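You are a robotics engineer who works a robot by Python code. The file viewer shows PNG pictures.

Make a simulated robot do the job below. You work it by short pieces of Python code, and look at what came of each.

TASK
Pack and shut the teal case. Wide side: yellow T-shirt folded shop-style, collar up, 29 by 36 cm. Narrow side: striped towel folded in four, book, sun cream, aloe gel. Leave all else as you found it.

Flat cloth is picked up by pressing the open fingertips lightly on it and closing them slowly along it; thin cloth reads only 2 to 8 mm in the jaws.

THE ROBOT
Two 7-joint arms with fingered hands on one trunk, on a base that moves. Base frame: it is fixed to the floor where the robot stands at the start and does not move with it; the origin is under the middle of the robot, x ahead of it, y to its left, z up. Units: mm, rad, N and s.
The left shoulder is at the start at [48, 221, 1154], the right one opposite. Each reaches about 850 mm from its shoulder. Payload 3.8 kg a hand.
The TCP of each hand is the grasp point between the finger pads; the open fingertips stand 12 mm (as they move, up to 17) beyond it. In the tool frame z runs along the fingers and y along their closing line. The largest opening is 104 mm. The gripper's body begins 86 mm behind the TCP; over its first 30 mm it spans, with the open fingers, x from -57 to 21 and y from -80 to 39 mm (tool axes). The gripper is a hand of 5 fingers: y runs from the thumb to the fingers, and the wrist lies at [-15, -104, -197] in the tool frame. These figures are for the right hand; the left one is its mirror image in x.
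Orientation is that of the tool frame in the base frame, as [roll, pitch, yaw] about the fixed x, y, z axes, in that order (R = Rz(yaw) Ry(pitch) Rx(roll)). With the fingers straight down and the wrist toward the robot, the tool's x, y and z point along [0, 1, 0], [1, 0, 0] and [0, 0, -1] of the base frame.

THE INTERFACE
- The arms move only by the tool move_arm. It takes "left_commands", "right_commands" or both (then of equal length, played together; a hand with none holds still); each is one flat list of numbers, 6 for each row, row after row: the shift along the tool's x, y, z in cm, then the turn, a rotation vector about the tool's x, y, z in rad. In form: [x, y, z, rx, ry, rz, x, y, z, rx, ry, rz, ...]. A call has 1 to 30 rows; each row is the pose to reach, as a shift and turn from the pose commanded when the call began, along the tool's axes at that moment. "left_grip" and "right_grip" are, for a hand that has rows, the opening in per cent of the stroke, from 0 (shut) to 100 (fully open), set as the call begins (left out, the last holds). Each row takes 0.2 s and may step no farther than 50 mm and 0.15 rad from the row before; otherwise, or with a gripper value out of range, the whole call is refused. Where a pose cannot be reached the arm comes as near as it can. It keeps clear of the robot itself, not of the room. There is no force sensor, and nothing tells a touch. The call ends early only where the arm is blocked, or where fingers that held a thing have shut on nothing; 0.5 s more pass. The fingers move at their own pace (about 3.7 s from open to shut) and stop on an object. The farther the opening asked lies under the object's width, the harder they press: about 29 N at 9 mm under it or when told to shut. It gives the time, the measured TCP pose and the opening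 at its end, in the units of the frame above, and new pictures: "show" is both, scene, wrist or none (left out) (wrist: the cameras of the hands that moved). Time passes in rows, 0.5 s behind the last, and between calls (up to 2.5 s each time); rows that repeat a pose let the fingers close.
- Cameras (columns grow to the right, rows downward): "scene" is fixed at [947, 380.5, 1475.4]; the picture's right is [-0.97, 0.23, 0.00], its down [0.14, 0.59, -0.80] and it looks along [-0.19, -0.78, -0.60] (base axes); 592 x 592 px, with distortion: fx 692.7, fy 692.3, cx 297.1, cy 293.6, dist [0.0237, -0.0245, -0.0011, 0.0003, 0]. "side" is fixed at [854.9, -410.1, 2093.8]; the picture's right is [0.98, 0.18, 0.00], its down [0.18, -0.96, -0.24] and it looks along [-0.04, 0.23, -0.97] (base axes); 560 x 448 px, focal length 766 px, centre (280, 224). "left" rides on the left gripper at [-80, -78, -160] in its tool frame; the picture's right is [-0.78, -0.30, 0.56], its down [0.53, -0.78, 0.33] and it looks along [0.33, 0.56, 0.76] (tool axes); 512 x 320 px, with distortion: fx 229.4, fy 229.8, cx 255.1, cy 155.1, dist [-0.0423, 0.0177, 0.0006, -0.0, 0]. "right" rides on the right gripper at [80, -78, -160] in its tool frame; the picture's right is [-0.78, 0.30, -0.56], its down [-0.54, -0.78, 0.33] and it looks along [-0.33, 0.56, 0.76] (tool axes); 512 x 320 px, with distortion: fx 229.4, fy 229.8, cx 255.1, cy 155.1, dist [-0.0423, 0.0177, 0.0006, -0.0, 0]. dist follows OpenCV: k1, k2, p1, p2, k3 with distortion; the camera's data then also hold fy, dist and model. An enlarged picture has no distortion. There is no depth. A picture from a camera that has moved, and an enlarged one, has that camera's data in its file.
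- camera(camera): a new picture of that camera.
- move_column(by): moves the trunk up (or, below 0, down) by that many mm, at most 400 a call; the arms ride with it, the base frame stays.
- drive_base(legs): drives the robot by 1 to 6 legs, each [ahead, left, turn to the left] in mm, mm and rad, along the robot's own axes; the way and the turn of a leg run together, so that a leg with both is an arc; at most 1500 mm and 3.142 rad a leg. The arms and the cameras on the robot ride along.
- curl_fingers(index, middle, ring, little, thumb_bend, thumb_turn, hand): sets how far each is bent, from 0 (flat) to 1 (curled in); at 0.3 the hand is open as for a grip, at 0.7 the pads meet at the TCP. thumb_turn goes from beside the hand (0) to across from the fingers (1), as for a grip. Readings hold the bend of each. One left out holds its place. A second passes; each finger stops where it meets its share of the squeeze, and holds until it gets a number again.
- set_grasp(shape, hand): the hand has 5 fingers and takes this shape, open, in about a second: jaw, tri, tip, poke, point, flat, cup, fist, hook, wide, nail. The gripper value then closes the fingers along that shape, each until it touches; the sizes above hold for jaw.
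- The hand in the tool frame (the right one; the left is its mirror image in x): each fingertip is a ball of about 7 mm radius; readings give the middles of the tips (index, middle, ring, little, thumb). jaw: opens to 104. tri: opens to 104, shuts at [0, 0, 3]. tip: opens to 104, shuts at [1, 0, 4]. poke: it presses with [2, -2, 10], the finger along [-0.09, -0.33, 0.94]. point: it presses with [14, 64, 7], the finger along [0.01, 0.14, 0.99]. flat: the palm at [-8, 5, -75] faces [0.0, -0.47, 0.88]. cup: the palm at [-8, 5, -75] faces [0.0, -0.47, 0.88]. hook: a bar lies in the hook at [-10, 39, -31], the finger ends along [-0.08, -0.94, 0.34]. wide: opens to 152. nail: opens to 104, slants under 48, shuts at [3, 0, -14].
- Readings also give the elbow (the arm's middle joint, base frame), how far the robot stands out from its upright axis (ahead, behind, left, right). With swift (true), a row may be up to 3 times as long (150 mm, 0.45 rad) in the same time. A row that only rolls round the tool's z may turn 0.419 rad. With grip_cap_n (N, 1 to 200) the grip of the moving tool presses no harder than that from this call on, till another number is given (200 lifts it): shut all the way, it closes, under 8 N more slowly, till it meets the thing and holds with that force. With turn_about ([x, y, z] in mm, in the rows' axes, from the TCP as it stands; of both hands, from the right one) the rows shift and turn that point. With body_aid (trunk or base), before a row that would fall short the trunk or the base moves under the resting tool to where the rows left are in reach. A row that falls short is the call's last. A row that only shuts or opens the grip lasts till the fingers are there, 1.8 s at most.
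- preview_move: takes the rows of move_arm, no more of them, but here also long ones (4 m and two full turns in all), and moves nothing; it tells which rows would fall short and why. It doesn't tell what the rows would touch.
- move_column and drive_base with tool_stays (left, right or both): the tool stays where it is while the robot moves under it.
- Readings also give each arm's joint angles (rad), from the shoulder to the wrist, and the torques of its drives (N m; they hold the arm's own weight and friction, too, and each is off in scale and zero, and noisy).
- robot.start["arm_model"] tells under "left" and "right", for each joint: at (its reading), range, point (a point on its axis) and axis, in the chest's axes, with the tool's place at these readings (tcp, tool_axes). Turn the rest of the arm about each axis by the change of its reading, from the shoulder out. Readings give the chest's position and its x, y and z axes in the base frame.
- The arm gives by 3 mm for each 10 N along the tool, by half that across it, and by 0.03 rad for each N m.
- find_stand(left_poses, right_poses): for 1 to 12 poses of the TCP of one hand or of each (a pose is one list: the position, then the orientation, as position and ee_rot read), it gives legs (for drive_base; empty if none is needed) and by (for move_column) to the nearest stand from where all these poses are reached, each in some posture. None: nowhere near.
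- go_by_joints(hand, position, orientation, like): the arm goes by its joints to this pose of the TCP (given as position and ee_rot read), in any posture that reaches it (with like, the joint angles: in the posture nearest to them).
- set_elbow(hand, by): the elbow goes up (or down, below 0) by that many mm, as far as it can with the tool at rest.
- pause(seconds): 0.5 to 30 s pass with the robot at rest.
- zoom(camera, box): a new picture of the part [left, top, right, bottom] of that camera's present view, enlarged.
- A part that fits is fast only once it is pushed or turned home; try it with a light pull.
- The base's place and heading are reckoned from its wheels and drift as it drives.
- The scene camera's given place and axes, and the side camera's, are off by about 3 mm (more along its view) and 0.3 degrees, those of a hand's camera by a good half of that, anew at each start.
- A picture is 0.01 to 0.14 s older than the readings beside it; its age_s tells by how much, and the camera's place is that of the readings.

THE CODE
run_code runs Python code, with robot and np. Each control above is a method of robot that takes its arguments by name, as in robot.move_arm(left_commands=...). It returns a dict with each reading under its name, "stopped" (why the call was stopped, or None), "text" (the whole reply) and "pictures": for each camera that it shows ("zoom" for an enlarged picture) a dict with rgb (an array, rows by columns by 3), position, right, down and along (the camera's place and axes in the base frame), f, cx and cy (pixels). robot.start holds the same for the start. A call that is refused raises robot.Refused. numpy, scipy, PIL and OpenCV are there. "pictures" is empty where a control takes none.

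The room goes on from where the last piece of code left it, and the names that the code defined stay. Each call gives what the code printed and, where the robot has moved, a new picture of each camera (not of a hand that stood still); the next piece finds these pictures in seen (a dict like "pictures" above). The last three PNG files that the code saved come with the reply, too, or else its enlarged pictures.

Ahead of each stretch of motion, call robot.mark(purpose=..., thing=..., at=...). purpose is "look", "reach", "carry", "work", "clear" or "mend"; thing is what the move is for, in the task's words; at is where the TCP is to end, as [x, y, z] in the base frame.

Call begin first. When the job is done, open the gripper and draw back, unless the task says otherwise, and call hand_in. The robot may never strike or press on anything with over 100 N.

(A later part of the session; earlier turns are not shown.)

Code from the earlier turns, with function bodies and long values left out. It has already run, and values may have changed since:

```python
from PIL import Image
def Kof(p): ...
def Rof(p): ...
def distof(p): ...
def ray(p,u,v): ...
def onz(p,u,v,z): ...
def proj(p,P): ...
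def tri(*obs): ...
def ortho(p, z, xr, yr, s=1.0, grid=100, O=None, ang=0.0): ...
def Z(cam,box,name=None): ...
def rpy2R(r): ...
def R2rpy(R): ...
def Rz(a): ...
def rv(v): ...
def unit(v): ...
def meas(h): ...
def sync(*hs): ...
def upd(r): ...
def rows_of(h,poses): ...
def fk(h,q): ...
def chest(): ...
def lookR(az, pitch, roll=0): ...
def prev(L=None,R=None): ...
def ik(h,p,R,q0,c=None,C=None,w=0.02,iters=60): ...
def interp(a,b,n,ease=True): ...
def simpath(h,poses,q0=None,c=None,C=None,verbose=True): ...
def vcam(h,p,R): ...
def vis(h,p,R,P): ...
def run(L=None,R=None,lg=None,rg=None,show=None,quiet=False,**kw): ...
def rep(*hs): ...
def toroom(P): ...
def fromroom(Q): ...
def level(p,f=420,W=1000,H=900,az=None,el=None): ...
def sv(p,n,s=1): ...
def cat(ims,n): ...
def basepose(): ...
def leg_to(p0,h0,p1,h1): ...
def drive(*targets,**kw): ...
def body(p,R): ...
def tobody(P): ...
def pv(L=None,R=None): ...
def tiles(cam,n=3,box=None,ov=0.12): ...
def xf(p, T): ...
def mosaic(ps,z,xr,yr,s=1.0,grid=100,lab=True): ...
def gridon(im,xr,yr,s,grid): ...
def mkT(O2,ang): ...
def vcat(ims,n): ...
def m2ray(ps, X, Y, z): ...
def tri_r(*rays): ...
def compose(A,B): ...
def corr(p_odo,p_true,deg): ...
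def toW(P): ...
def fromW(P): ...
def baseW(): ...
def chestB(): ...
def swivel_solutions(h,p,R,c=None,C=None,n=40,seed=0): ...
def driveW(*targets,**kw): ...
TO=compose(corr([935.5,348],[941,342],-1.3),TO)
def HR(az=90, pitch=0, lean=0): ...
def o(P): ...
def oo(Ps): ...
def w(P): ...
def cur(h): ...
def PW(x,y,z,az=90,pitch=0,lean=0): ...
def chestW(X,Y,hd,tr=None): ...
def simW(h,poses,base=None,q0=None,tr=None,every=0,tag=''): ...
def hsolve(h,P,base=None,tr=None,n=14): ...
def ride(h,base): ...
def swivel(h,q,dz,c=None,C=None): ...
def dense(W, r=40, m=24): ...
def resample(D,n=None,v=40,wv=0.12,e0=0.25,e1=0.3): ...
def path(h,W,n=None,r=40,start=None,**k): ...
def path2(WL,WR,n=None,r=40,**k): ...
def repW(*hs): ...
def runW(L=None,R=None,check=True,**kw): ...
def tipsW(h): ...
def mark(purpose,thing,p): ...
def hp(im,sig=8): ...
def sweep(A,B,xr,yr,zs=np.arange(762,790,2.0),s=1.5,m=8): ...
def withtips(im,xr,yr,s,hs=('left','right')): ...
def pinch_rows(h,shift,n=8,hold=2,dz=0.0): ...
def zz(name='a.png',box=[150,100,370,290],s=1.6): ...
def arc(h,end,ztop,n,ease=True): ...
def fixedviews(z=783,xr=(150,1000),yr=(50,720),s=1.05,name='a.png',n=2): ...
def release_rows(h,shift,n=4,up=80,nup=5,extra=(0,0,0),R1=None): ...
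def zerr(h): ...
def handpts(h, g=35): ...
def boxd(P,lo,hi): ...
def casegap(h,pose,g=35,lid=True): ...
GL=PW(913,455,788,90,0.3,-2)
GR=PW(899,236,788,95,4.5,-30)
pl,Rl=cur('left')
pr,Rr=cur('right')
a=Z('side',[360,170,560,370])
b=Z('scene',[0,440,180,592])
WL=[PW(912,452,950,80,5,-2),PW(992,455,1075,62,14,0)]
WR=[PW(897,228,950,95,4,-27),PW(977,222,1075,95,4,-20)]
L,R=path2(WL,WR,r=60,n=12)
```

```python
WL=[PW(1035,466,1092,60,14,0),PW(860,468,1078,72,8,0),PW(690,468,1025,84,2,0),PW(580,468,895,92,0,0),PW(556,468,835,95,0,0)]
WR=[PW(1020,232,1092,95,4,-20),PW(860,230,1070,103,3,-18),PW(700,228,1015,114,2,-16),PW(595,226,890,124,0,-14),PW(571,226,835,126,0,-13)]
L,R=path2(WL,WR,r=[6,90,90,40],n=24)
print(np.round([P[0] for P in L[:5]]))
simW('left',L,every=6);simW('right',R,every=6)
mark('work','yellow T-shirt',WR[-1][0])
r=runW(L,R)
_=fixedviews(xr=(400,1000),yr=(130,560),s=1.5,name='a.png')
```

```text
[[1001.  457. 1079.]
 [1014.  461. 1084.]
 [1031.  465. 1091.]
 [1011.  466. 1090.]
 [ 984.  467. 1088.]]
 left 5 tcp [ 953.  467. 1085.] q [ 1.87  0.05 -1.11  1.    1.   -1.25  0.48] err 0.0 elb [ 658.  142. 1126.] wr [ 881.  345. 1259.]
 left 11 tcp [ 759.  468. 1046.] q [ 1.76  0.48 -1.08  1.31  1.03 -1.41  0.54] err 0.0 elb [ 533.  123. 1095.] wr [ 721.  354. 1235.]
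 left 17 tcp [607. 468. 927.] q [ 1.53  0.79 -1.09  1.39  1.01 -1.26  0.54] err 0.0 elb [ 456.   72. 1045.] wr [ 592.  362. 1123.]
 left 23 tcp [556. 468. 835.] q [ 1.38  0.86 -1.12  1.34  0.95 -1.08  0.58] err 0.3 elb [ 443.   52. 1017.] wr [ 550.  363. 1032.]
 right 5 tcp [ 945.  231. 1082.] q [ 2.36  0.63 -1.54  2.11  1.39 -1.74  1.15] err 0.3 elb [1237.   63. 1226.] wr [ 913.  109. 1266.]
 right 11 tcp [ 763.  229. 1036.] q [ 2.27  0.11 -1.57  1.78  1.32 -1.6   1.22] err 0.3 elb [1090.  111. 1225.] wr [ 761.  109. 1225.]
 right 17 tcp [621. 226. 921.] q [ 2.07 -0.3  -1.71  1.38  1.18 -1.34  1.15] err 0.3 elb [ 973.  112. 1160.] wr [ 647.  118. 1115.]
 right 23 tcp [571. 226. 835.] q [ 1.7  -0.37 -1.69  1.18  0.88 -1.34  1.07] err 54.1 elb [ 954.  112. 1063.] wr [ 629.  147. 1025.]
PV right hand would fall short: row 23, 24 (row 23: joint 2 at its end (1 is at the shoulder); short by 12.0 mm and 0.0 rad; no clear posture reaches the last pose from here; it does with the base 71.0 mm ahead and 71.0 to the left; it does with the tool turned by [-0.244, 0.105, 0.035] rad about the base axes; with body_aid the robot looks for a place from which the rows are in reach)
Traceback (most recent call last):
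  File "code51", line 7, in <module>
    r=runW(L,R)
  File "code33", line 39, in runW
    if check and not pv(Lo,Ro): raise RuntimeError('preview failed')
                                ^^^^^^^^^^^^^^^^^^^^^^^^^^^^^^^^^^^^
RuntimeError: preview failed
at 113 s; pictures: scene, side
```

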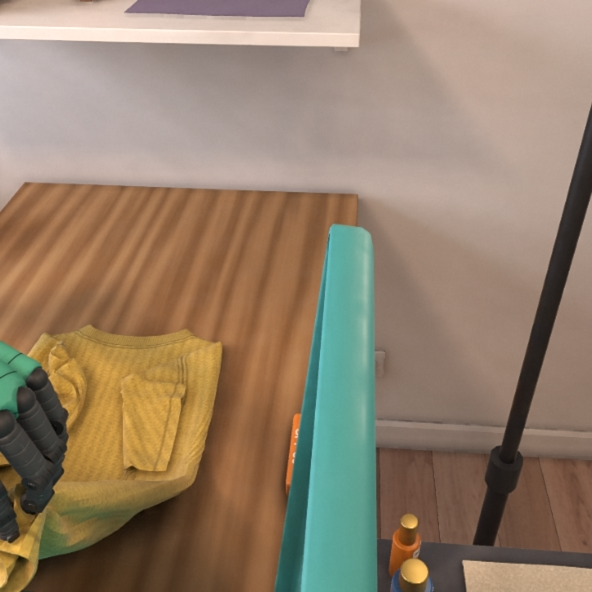

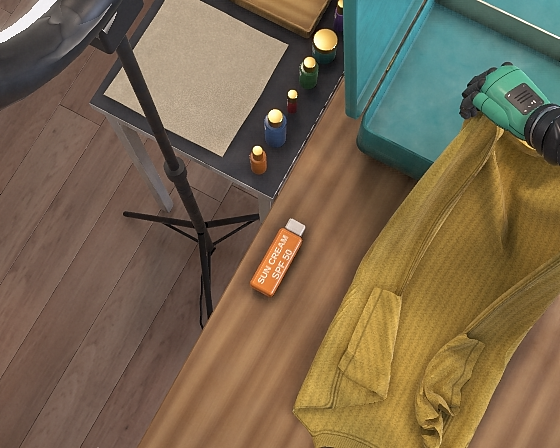

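```python
WR=[PW(1020,232,1092,95,4,-20),PW(860,230,1070,106,3,-10),PW(700,228,1015,120,2,2),PW(595,226,890,132,2,14),PW(571,226,835,135,2,18)]
L,R=path2(WL,WR,r=[6,90,90,40],n=24)
s=simW('right',R,every=6); simW('right',interp(R[-1],PW(540,226,812,138,2,22),3),q0=s[-1][0])
mark('work','yellow T-shirt',WR[-1][0])
r=runW(L,R)
_=fixedviews(xr=(400,1000),yr=(130,560),s=1.5,name='a.png')
```

```text
right 5 tcp [ 945.  231. 1082.] q [ 2.34  0.68 -1.52  2.13  1.4  -1.68  1.14] err 0.3 elb [1249.   58. 1219.] wr [ 928.  111. 1270.]
 right 11 tcp [ 763.  229. 1036.] q [ 2.19  0.29 -1.51  1.88  1.34 -1.4   1.21] err 0.3 elb [1142.  116. 1203.] wr [ 815.  130. 1230.]
 right 17 tcp [621. 226. 921.] q [ 1.89  0.   -1.61  1.57  1.2  -0.99  1.1 ] err 0.3 elb [1059.  142. 1119.] wr [ 731.  174. 1109.]
 right 23 tcp [571. 226. 835.] q [ 1.69 -0.12 -1.69  1.33  1.2  -0.75  0.92] err 0.3 elb [1023.  136. 1057.] wr [ 703.  201. 1014.]
 right 2 tcp [540. 226. 812.] q [ 1.59 -0.23 -1.67  1.12  1.33 -0.68  0.71] err 0.0 elb [ 993.  124. 1032.] wr [681. 217. 985.]
{"left joints allow a turn about the tool's z of": [1.222, -1.571], "right joints allow a turn about the tool's z of": [0.873, -1.222]}
left W [555.9 467.7 835.4] err [-0.1 -0.3  0.4] [ 0.001 -0.002 -0.003] w 0.0 q [ 1.55  0.9  -1.39  1.35  1.07 -0.99  0.64] elb [ 436.   53. 1047.] t 118.7
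right W [570.4 225.  836.2] err [-0.6 -1.   1.2] [ 0.001 -0.001 -0.002] w 0.0 q [ 1.6  -0.13 -1.59  1.32  1.12 -0.83  0.88] elb [1024.  132. 1035.] t 118.7
at 119 s; pictures: scene, right, left, side, a.png
```

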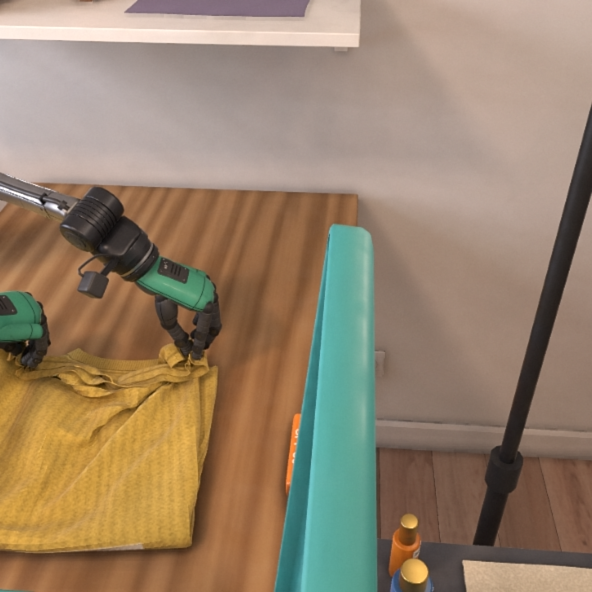

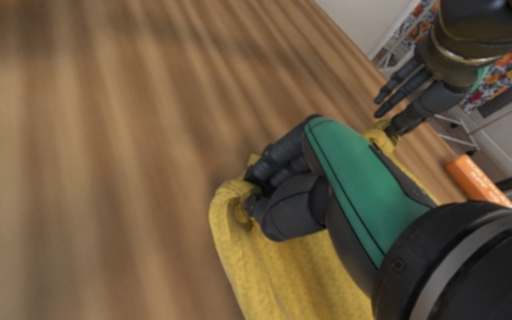

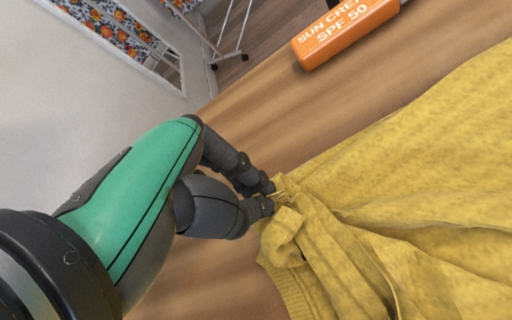

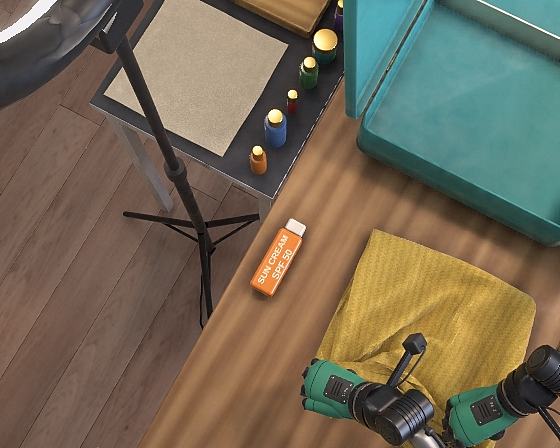

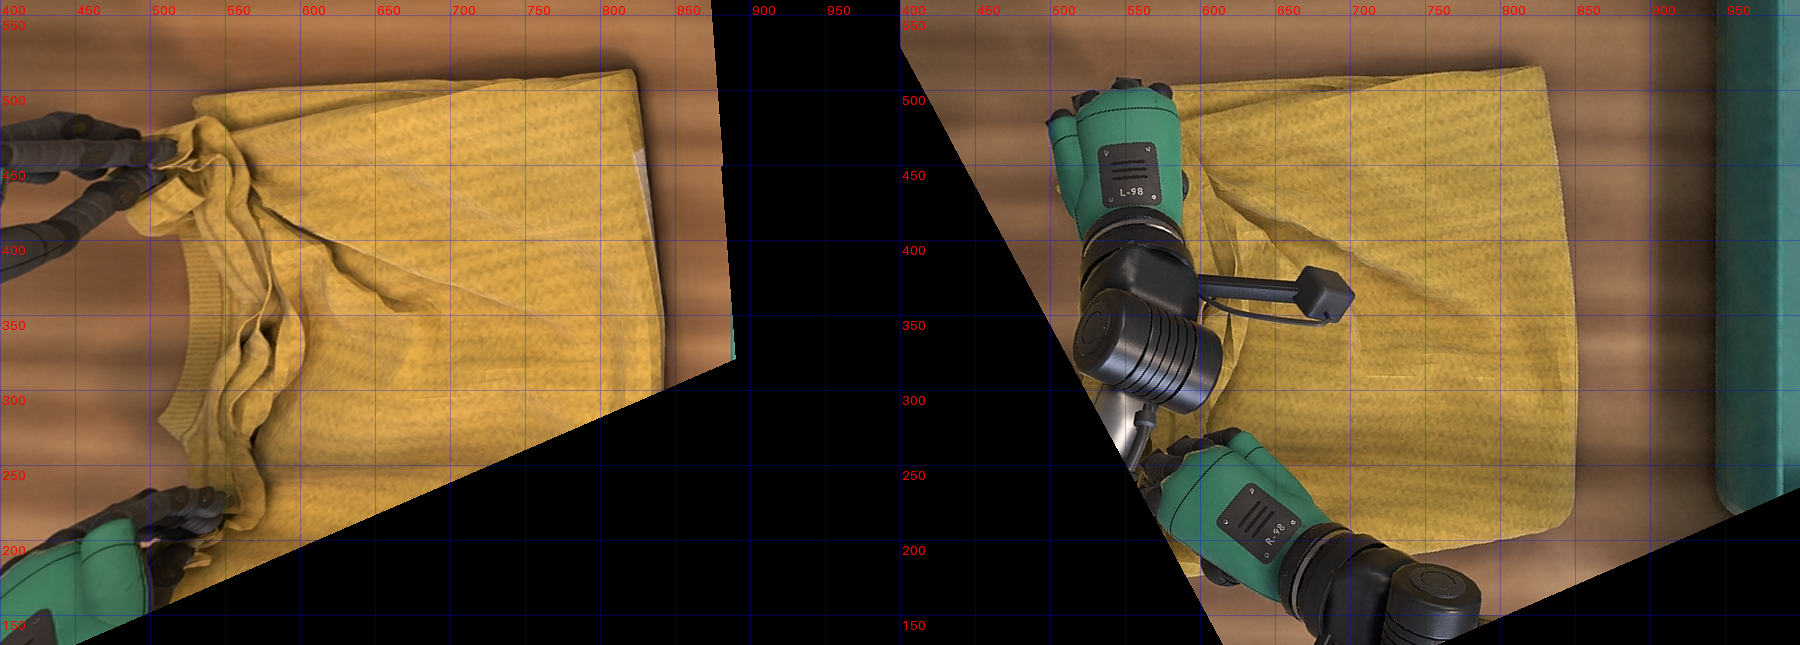

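```python
a=Z('scene',[110,420,260,570]); b=Z('scene',[90,310,240,460]); cat([a,b],'a.png'); sv(Image.open('a.png'),'a.png',1.5)
sv(Z('left',[230,140,450,320]),'b.png',2)
sv(Z('side',[330,210,560,400]),'c.png',2)
```

```text
at 119 s; pictures: a.png, b.png, c.png
```

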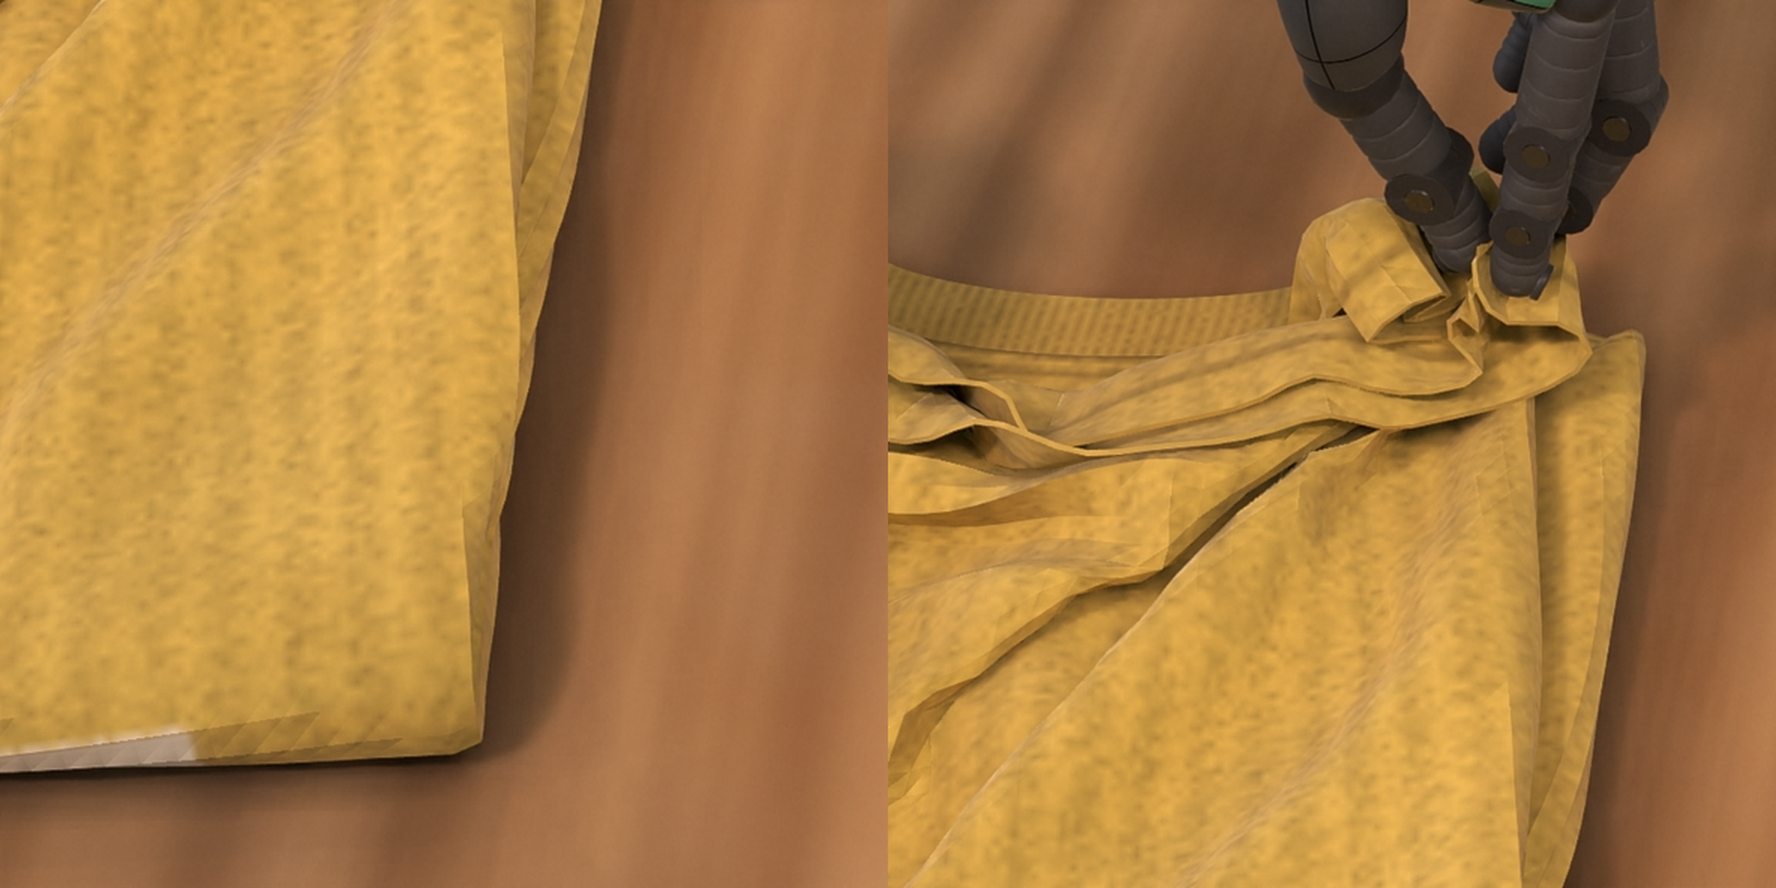

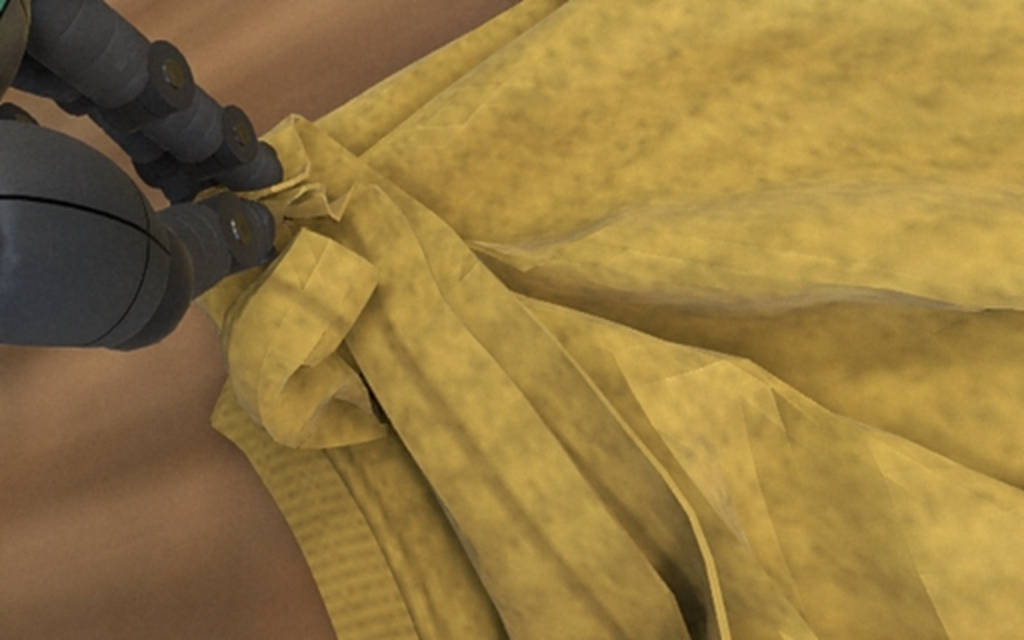

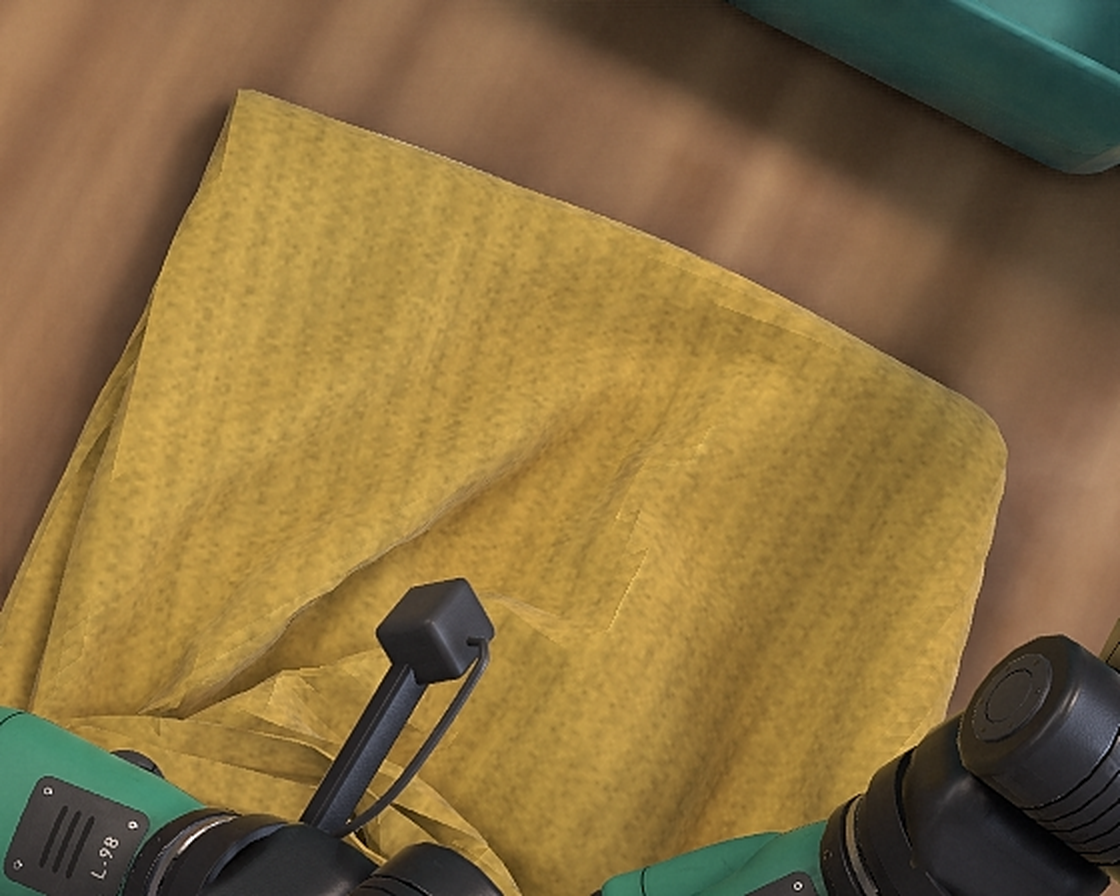

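```python
WL=[PW(610,470,935,92,0,0),PW(740,470,1035,82,3,0),PW(915,470,1052,70,8,0),PW(850,472,1030,74,6,-4),PW(730,474,990,84,2,-12),PW(640,476,895,90,0,-20),PW(616,478,835,92,0,-24)]
WR=[PW(615,240,935,130,2,12),PW(740,255,1040,118,2,0),PW(910,262,1062,104,3,-12),PW(845,262,1040,108,3,-10),PW(725,262,998,118,2,-2),PW(632,262,898,126,2,6),PW(606,262,835,128,2,8)]
L,R=path2(WL,WR,r=[70,70,8,50,70,40],n=30,e0=0.12,e1=0.2)
simW('left',L,every=10);simW('right',R,every=10)
mark('mend','yellow T-shirt',WR[-1][0])
r=runW(L,R)
_=fixedviews(xr=(400,1000),yr=(130,560),s=1.5,name='a.png')
```

```text
left 9 tcp [ 742.  470. 1025.] q [ 1.86  0.56 -1.3   1.32  1.15 -1.31  0.62] err 0.2 elb [ 516.  113. 1116.] wr [ 711.  358. 1217.]
 left 19 tcp [ 775.  473. 1005.] q [ 1.78  0.55 -1.25  1.31  1.21 -1.2   0.64] err 0.2 elb [ 518.  116. 1095.] wr [ 710.  366. 1190.]
 left 29 tcp [616. 478. 835.] q [ 1.39  0.86 -1.19  1.25  1.42 -0.82  0.48] err 0.2 elb [ 443.   52. 1018.] wr [ 526.  370. 1009.]
 right 9 tcp [ 747.  254. 1032.] q [ 2.03  0.25 -1.41  1.77  1.26 -1.41  1.08] err 0.2 elb [1133.  131. 1164.] wr [ 811.  163. 1226.]
 right 19 tcp [ 762.  262. 1010.] q [ 2.03  0.26 -1.47  1.8   1.19 -1.44  1.12] err 0.2 elb [1134.  131. 1161.] wr [ 809.  161. 1203.]
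 right 29 tcp [606. 262. 835.] q [ 1.68 -0.1  -1.65  1.36  1.   -0.95  1.02] err 0.2 elb [1029.  137. 1055.] wr [ 708.  200. 1024.]
{"left joints allow a turn about the tool's z of": [0.873, -1.571], "right joints allow a turn about the tool's z of": [0.873, -1.396]}
left W [615.3 477.6 835.3] err [-0.7 -0.4  0.3] [0.    0.004 0.001] w 0.0 q [ 1.38  0.86 -1.16  1.25  1.4  -0.83  0.48] elb [ 443.   51. 1017.] t 125.2
right W [605.7 261.1 836.1] err [-0.3 -0.9  1.1] [ 0.002  0.003 -0.   ] w 0.0 q [ 1.64 -0.1  -1.61  1.36  0.97 -0.97  1.01] elb [1031.  135. 1048.] t 125.2
at 126 s; pictures: scene, right, left, side, a.png
```

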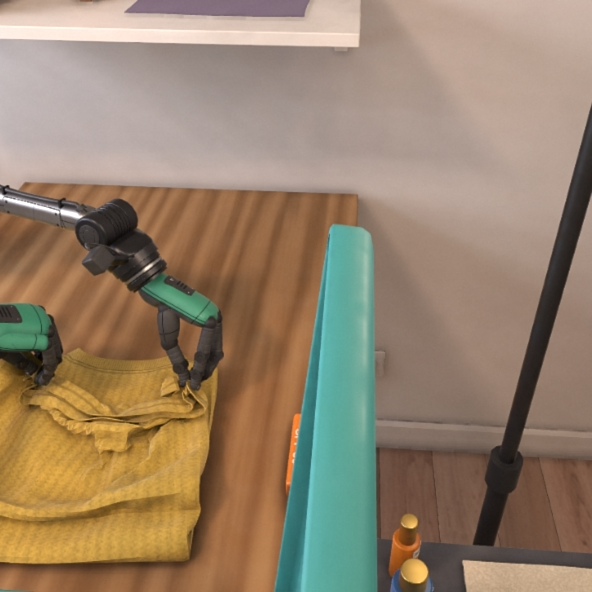

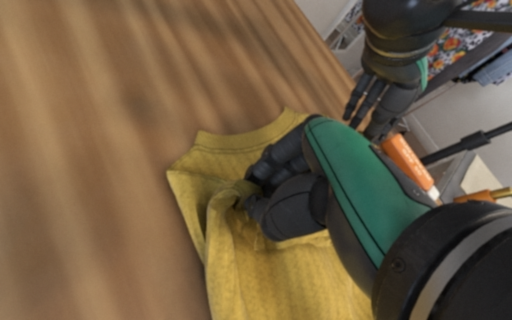

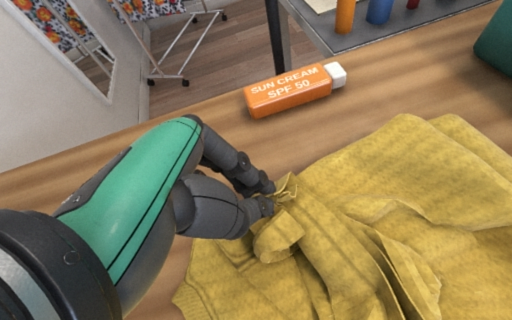

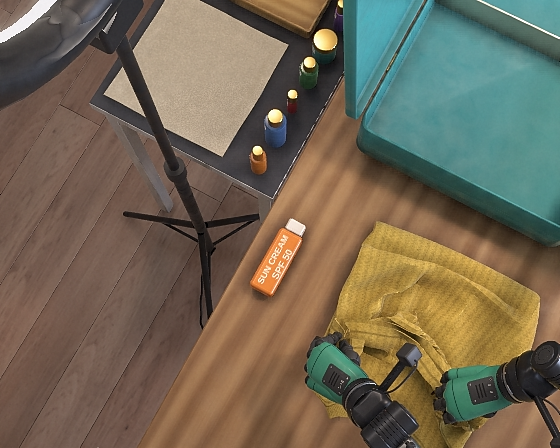

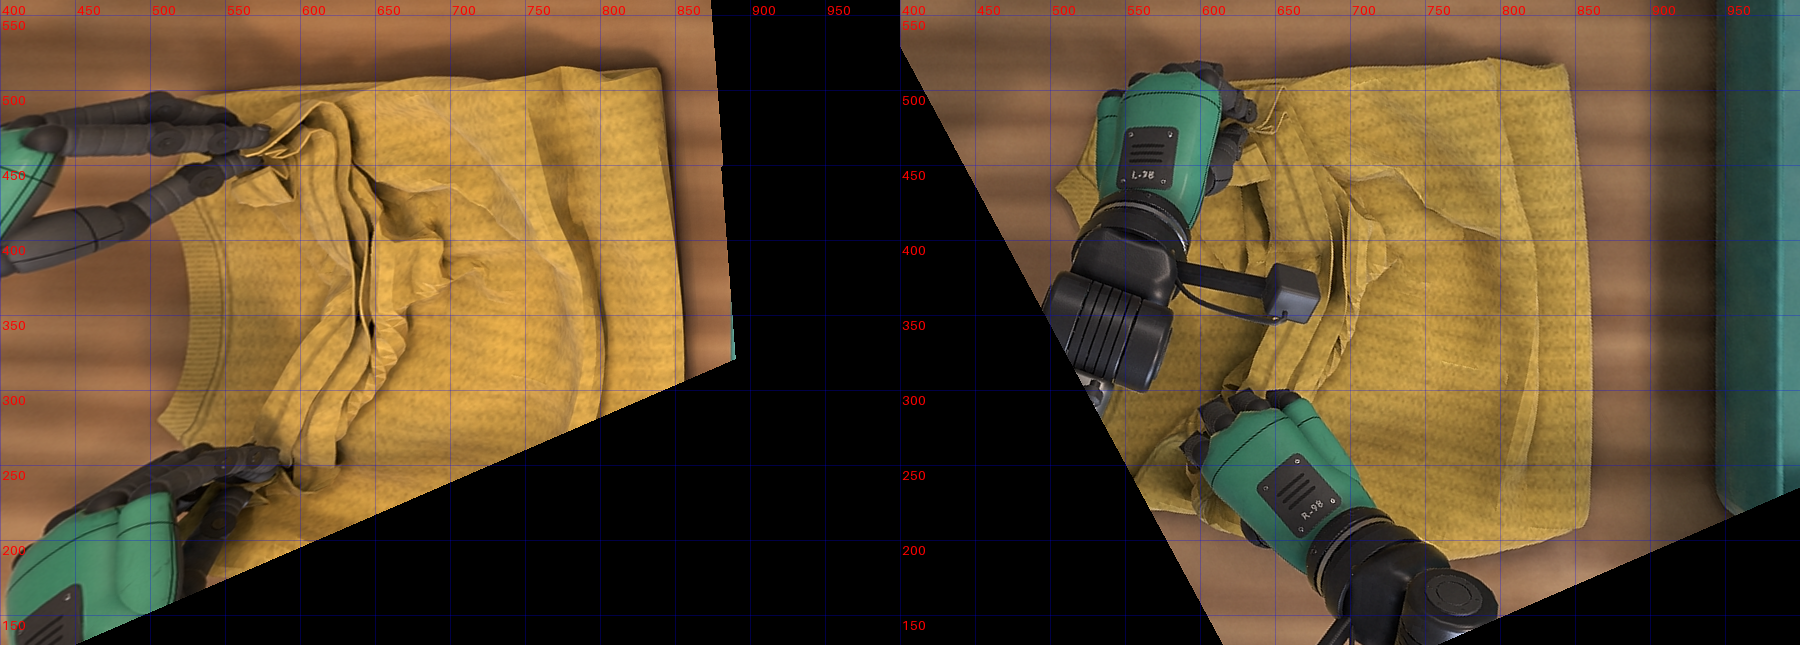

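```python
RT=tiles('right',2,(130,80,400,320))
mosaic([xf(p,TO) for p in RT],790,(450,800),(130,480),2.6,50).save('a.png')
sv(Z('right',[150,110,370,320]),'b.png',2)
sv(Z('scene',[0,330,130,480]),'c.png',1.6)
```

```text
at 126 s; pictures: a.png, b.png, c.png
```

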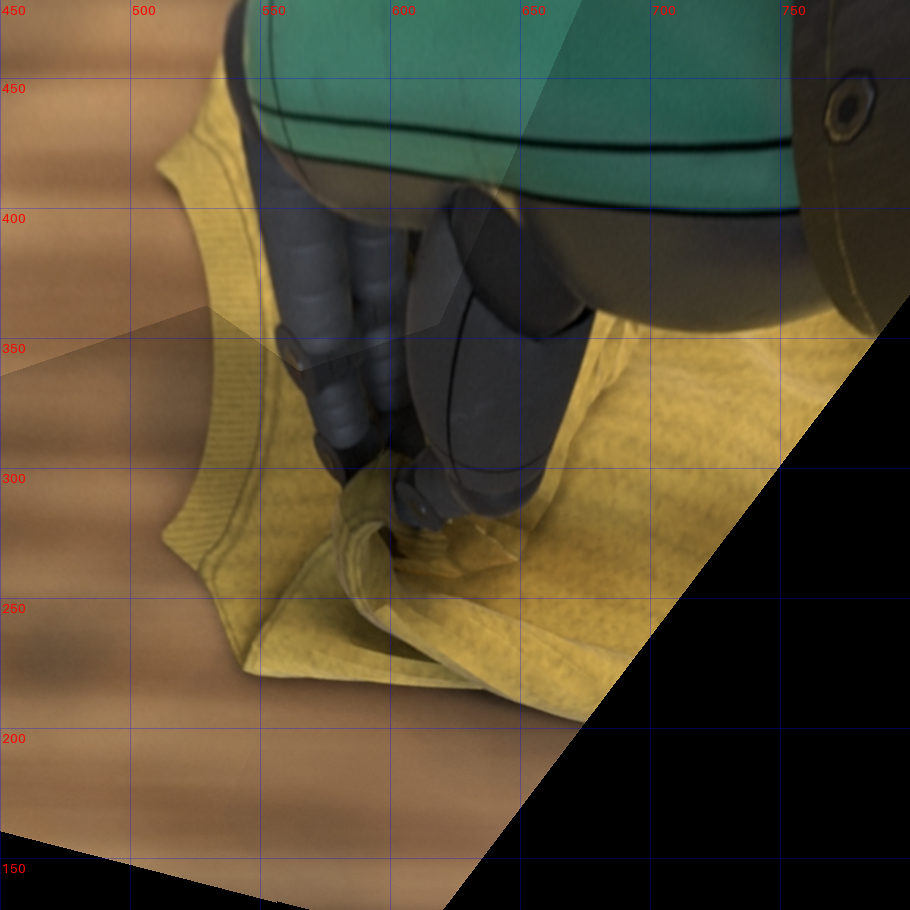

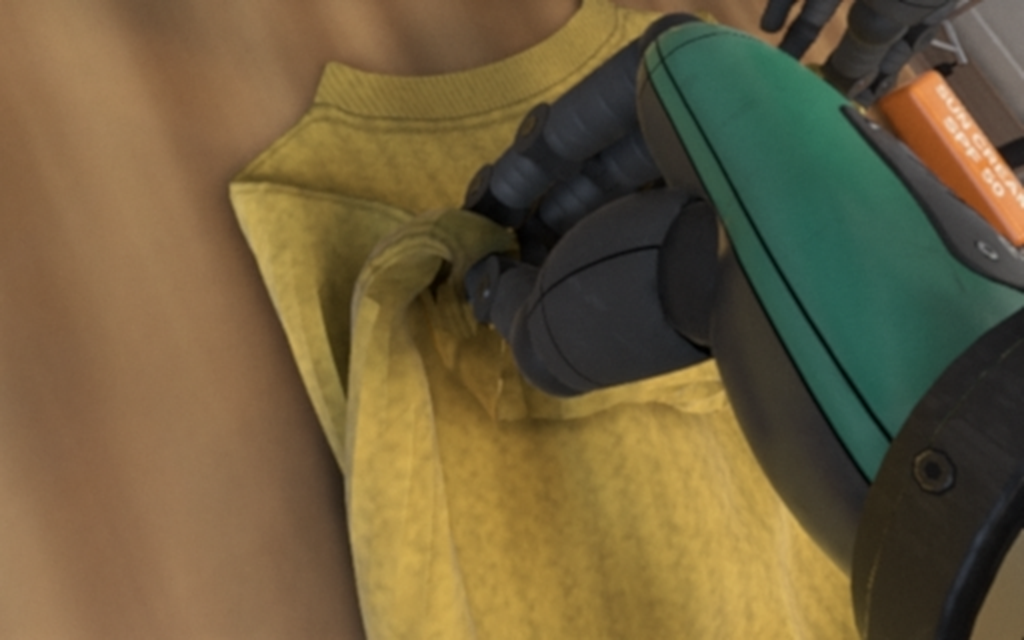

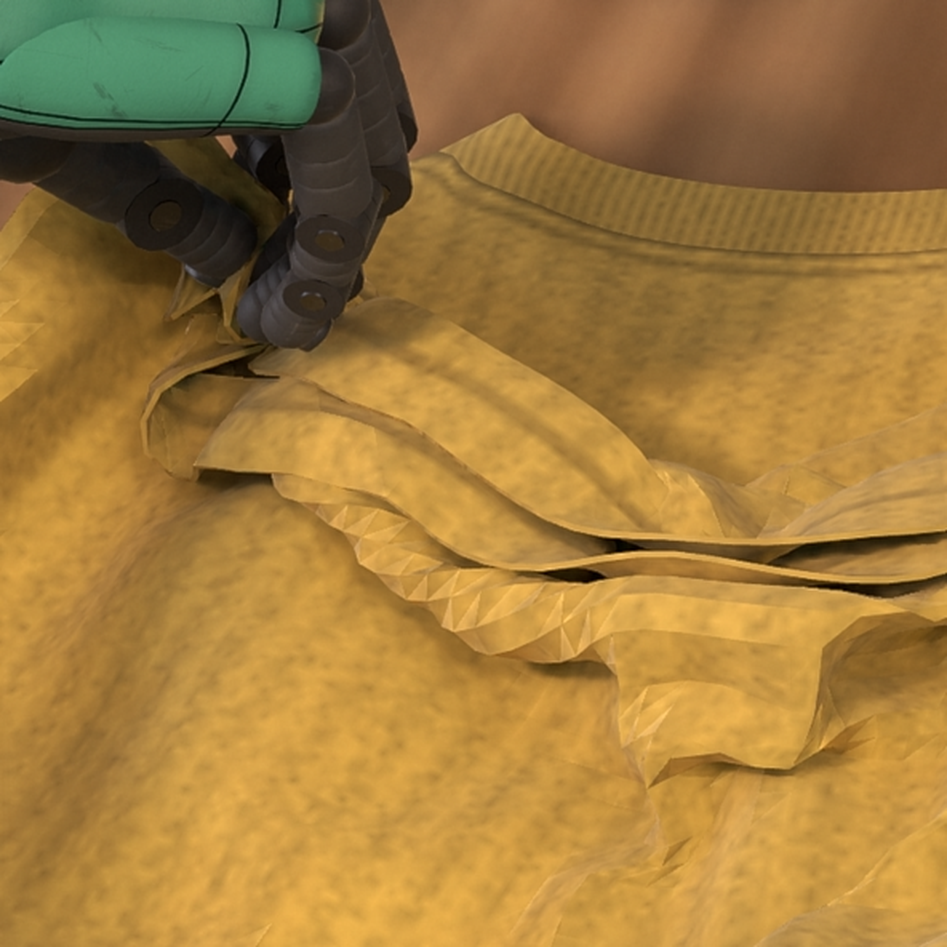

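```python
WL=[PW(650,470,930,90,0,-10),PW(730,462,1020,86,2,0),PW(815,456,905,88,0,0),PW(880,454,835,90,0,0),PW(892,454,808,90,0,-2)]
WR=[PW(645,250,930,116,2,0),PW(725,228,1025,102,3,-14),PW(805,222,915,96,4,-22),PW(868,228,850,95,4,-26),PW(878,270,808,95,4,-28)]
L,R=path2(WL,WR,r=[60,50,50,25],n=22,e0=0.15,e1=0.25)
print(min([v[0] for P in L for v in casegap('left',P,0).values()]),min([v[0] for P in R for v in casegap('right',P,0).values()]))
mark('mend','yellow T-shirt',WR[-1][0])
r=runW(L,R)
_=fixedviews(xr=(450,1000),yr=(130,560),s=1.5,name='a.png')
sv(Z('right',[100,20,370,300]),'b.png',2)
```

```text
33.5 25.7
{"left joints allow a turn about the tool's z of": [1.396, -0.698], "right joints allow a turn about the tool's z of": [1.396, -1.571]}
left W [891.5 454.  808.8] err [-0.5 -0.   0.8] [-0.004 -0.    -0.003] w 0.0 q [ 1.55  0.2  -1.46  1.15  0.8  -1.16  1.09] elb [ 619.  136. 1025.] t 130.5
right W [877.7 269.2 808.9] err [-0.3 -0.8  0.9] [0.003 0.006 0.004] w 0.0 q [ 1.95  0.15 -2.02  1.86  0.9  -1.61  1.58] elb [1107.  141. 1126.] t 130.5
at 136 s; pictures: scene, right, left, side, a.png, b.png
```

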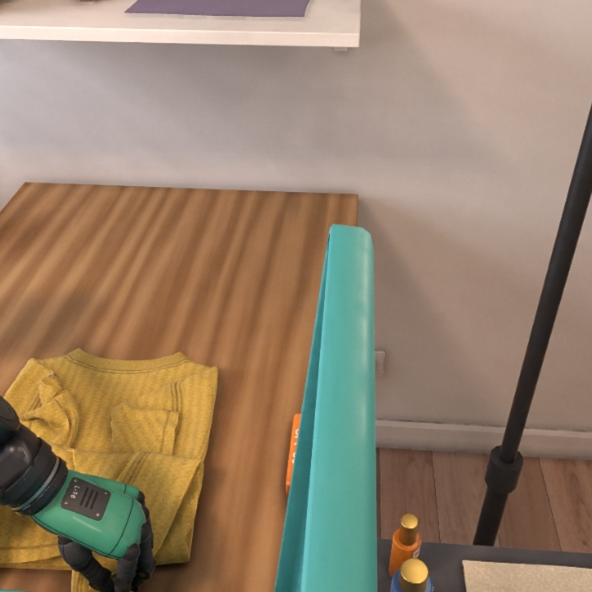

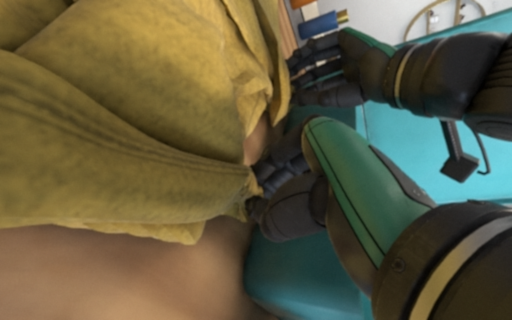

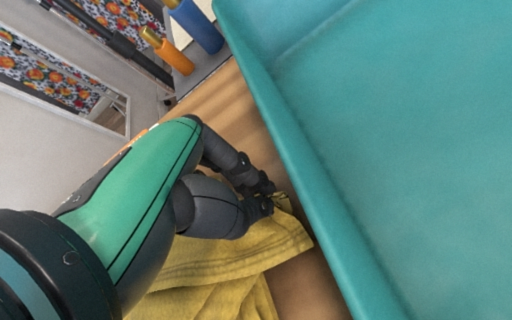

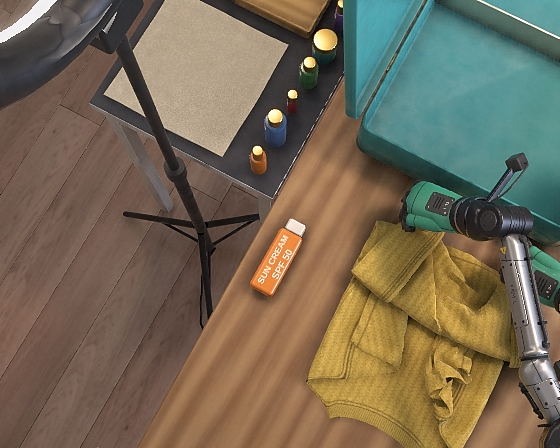

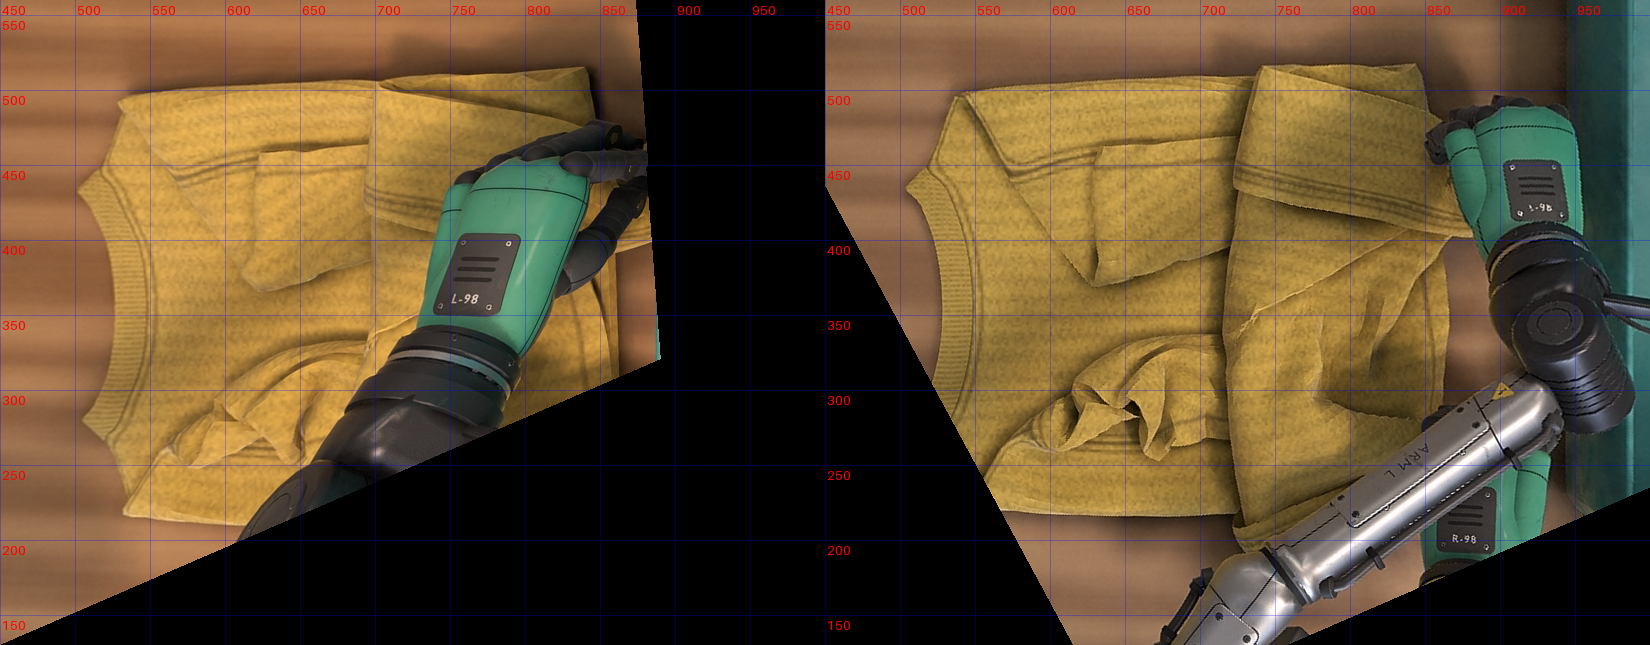

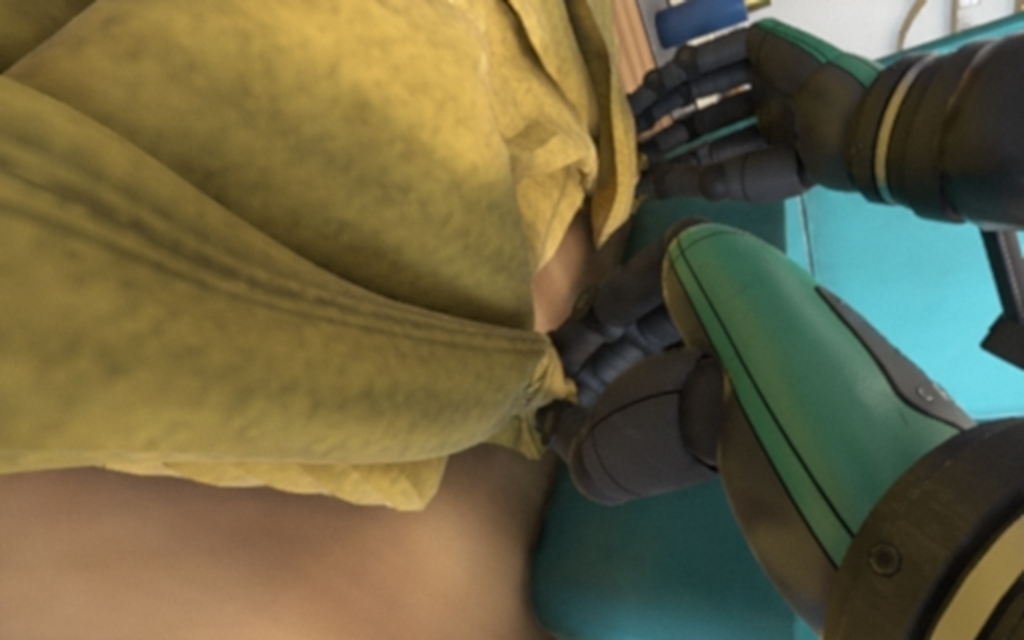

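```python
WL=[PW(911,456,870,90,0,-2),PW(910,457,838,90,0,-2),PW(888,457,802,90,0,-2),PW(888,457,800,90,0,-2)]
WR=[PW(896,185,870,95,4,-28),PW(896,180,838,95,4,-28),PW(874,180,803,95,4,-28),PW(874,180,802,95,4,-28)]
L,R=path2(WL[:3],WR[:3],r=[20,12],n=11)
print(min([v[0] for P in L for v in casegap('left',P,0).values()]),min([v[0] for P in R for v in casegap('right',P,0).values()]))
mark('mend','yellow T-shirt',WR[-1][0])
r=runW(L,R)
_=fixedviews(xr=(450,1000),yr=(130,560),s=1.5,name='a.png')
sv(Z('right',[100,20,370,300]),'b.png',2)
```

```text
18.6 14.2
{"left joints allow a turn about the tool's z of": [1.396, -0.873], "right joints allow a turn about the tool's z of": [1.396, -2.269]}
left W [887.6 456.8 803. ] err [-0.4 -0.2  1. ] [-0.004 -0.    -0.003] w 0.0 q [ 1.55  0.2  -1.47  1.14  0.8  -1.14  1.08] elb [ 618.  137. 1023.] t 139.8
right W [873.6 179.3 803.2] err [-0.4 -0.7  0.2] [-0.     0.     0.004] w 0.0 q [ 1.92  0.1  -2.    2.08  0.94 -1.8   1.78] elb [1090.  143. 1117.] t 139.8
at 144 s; pictures: scene, right, left, side, a.png, b.png
```

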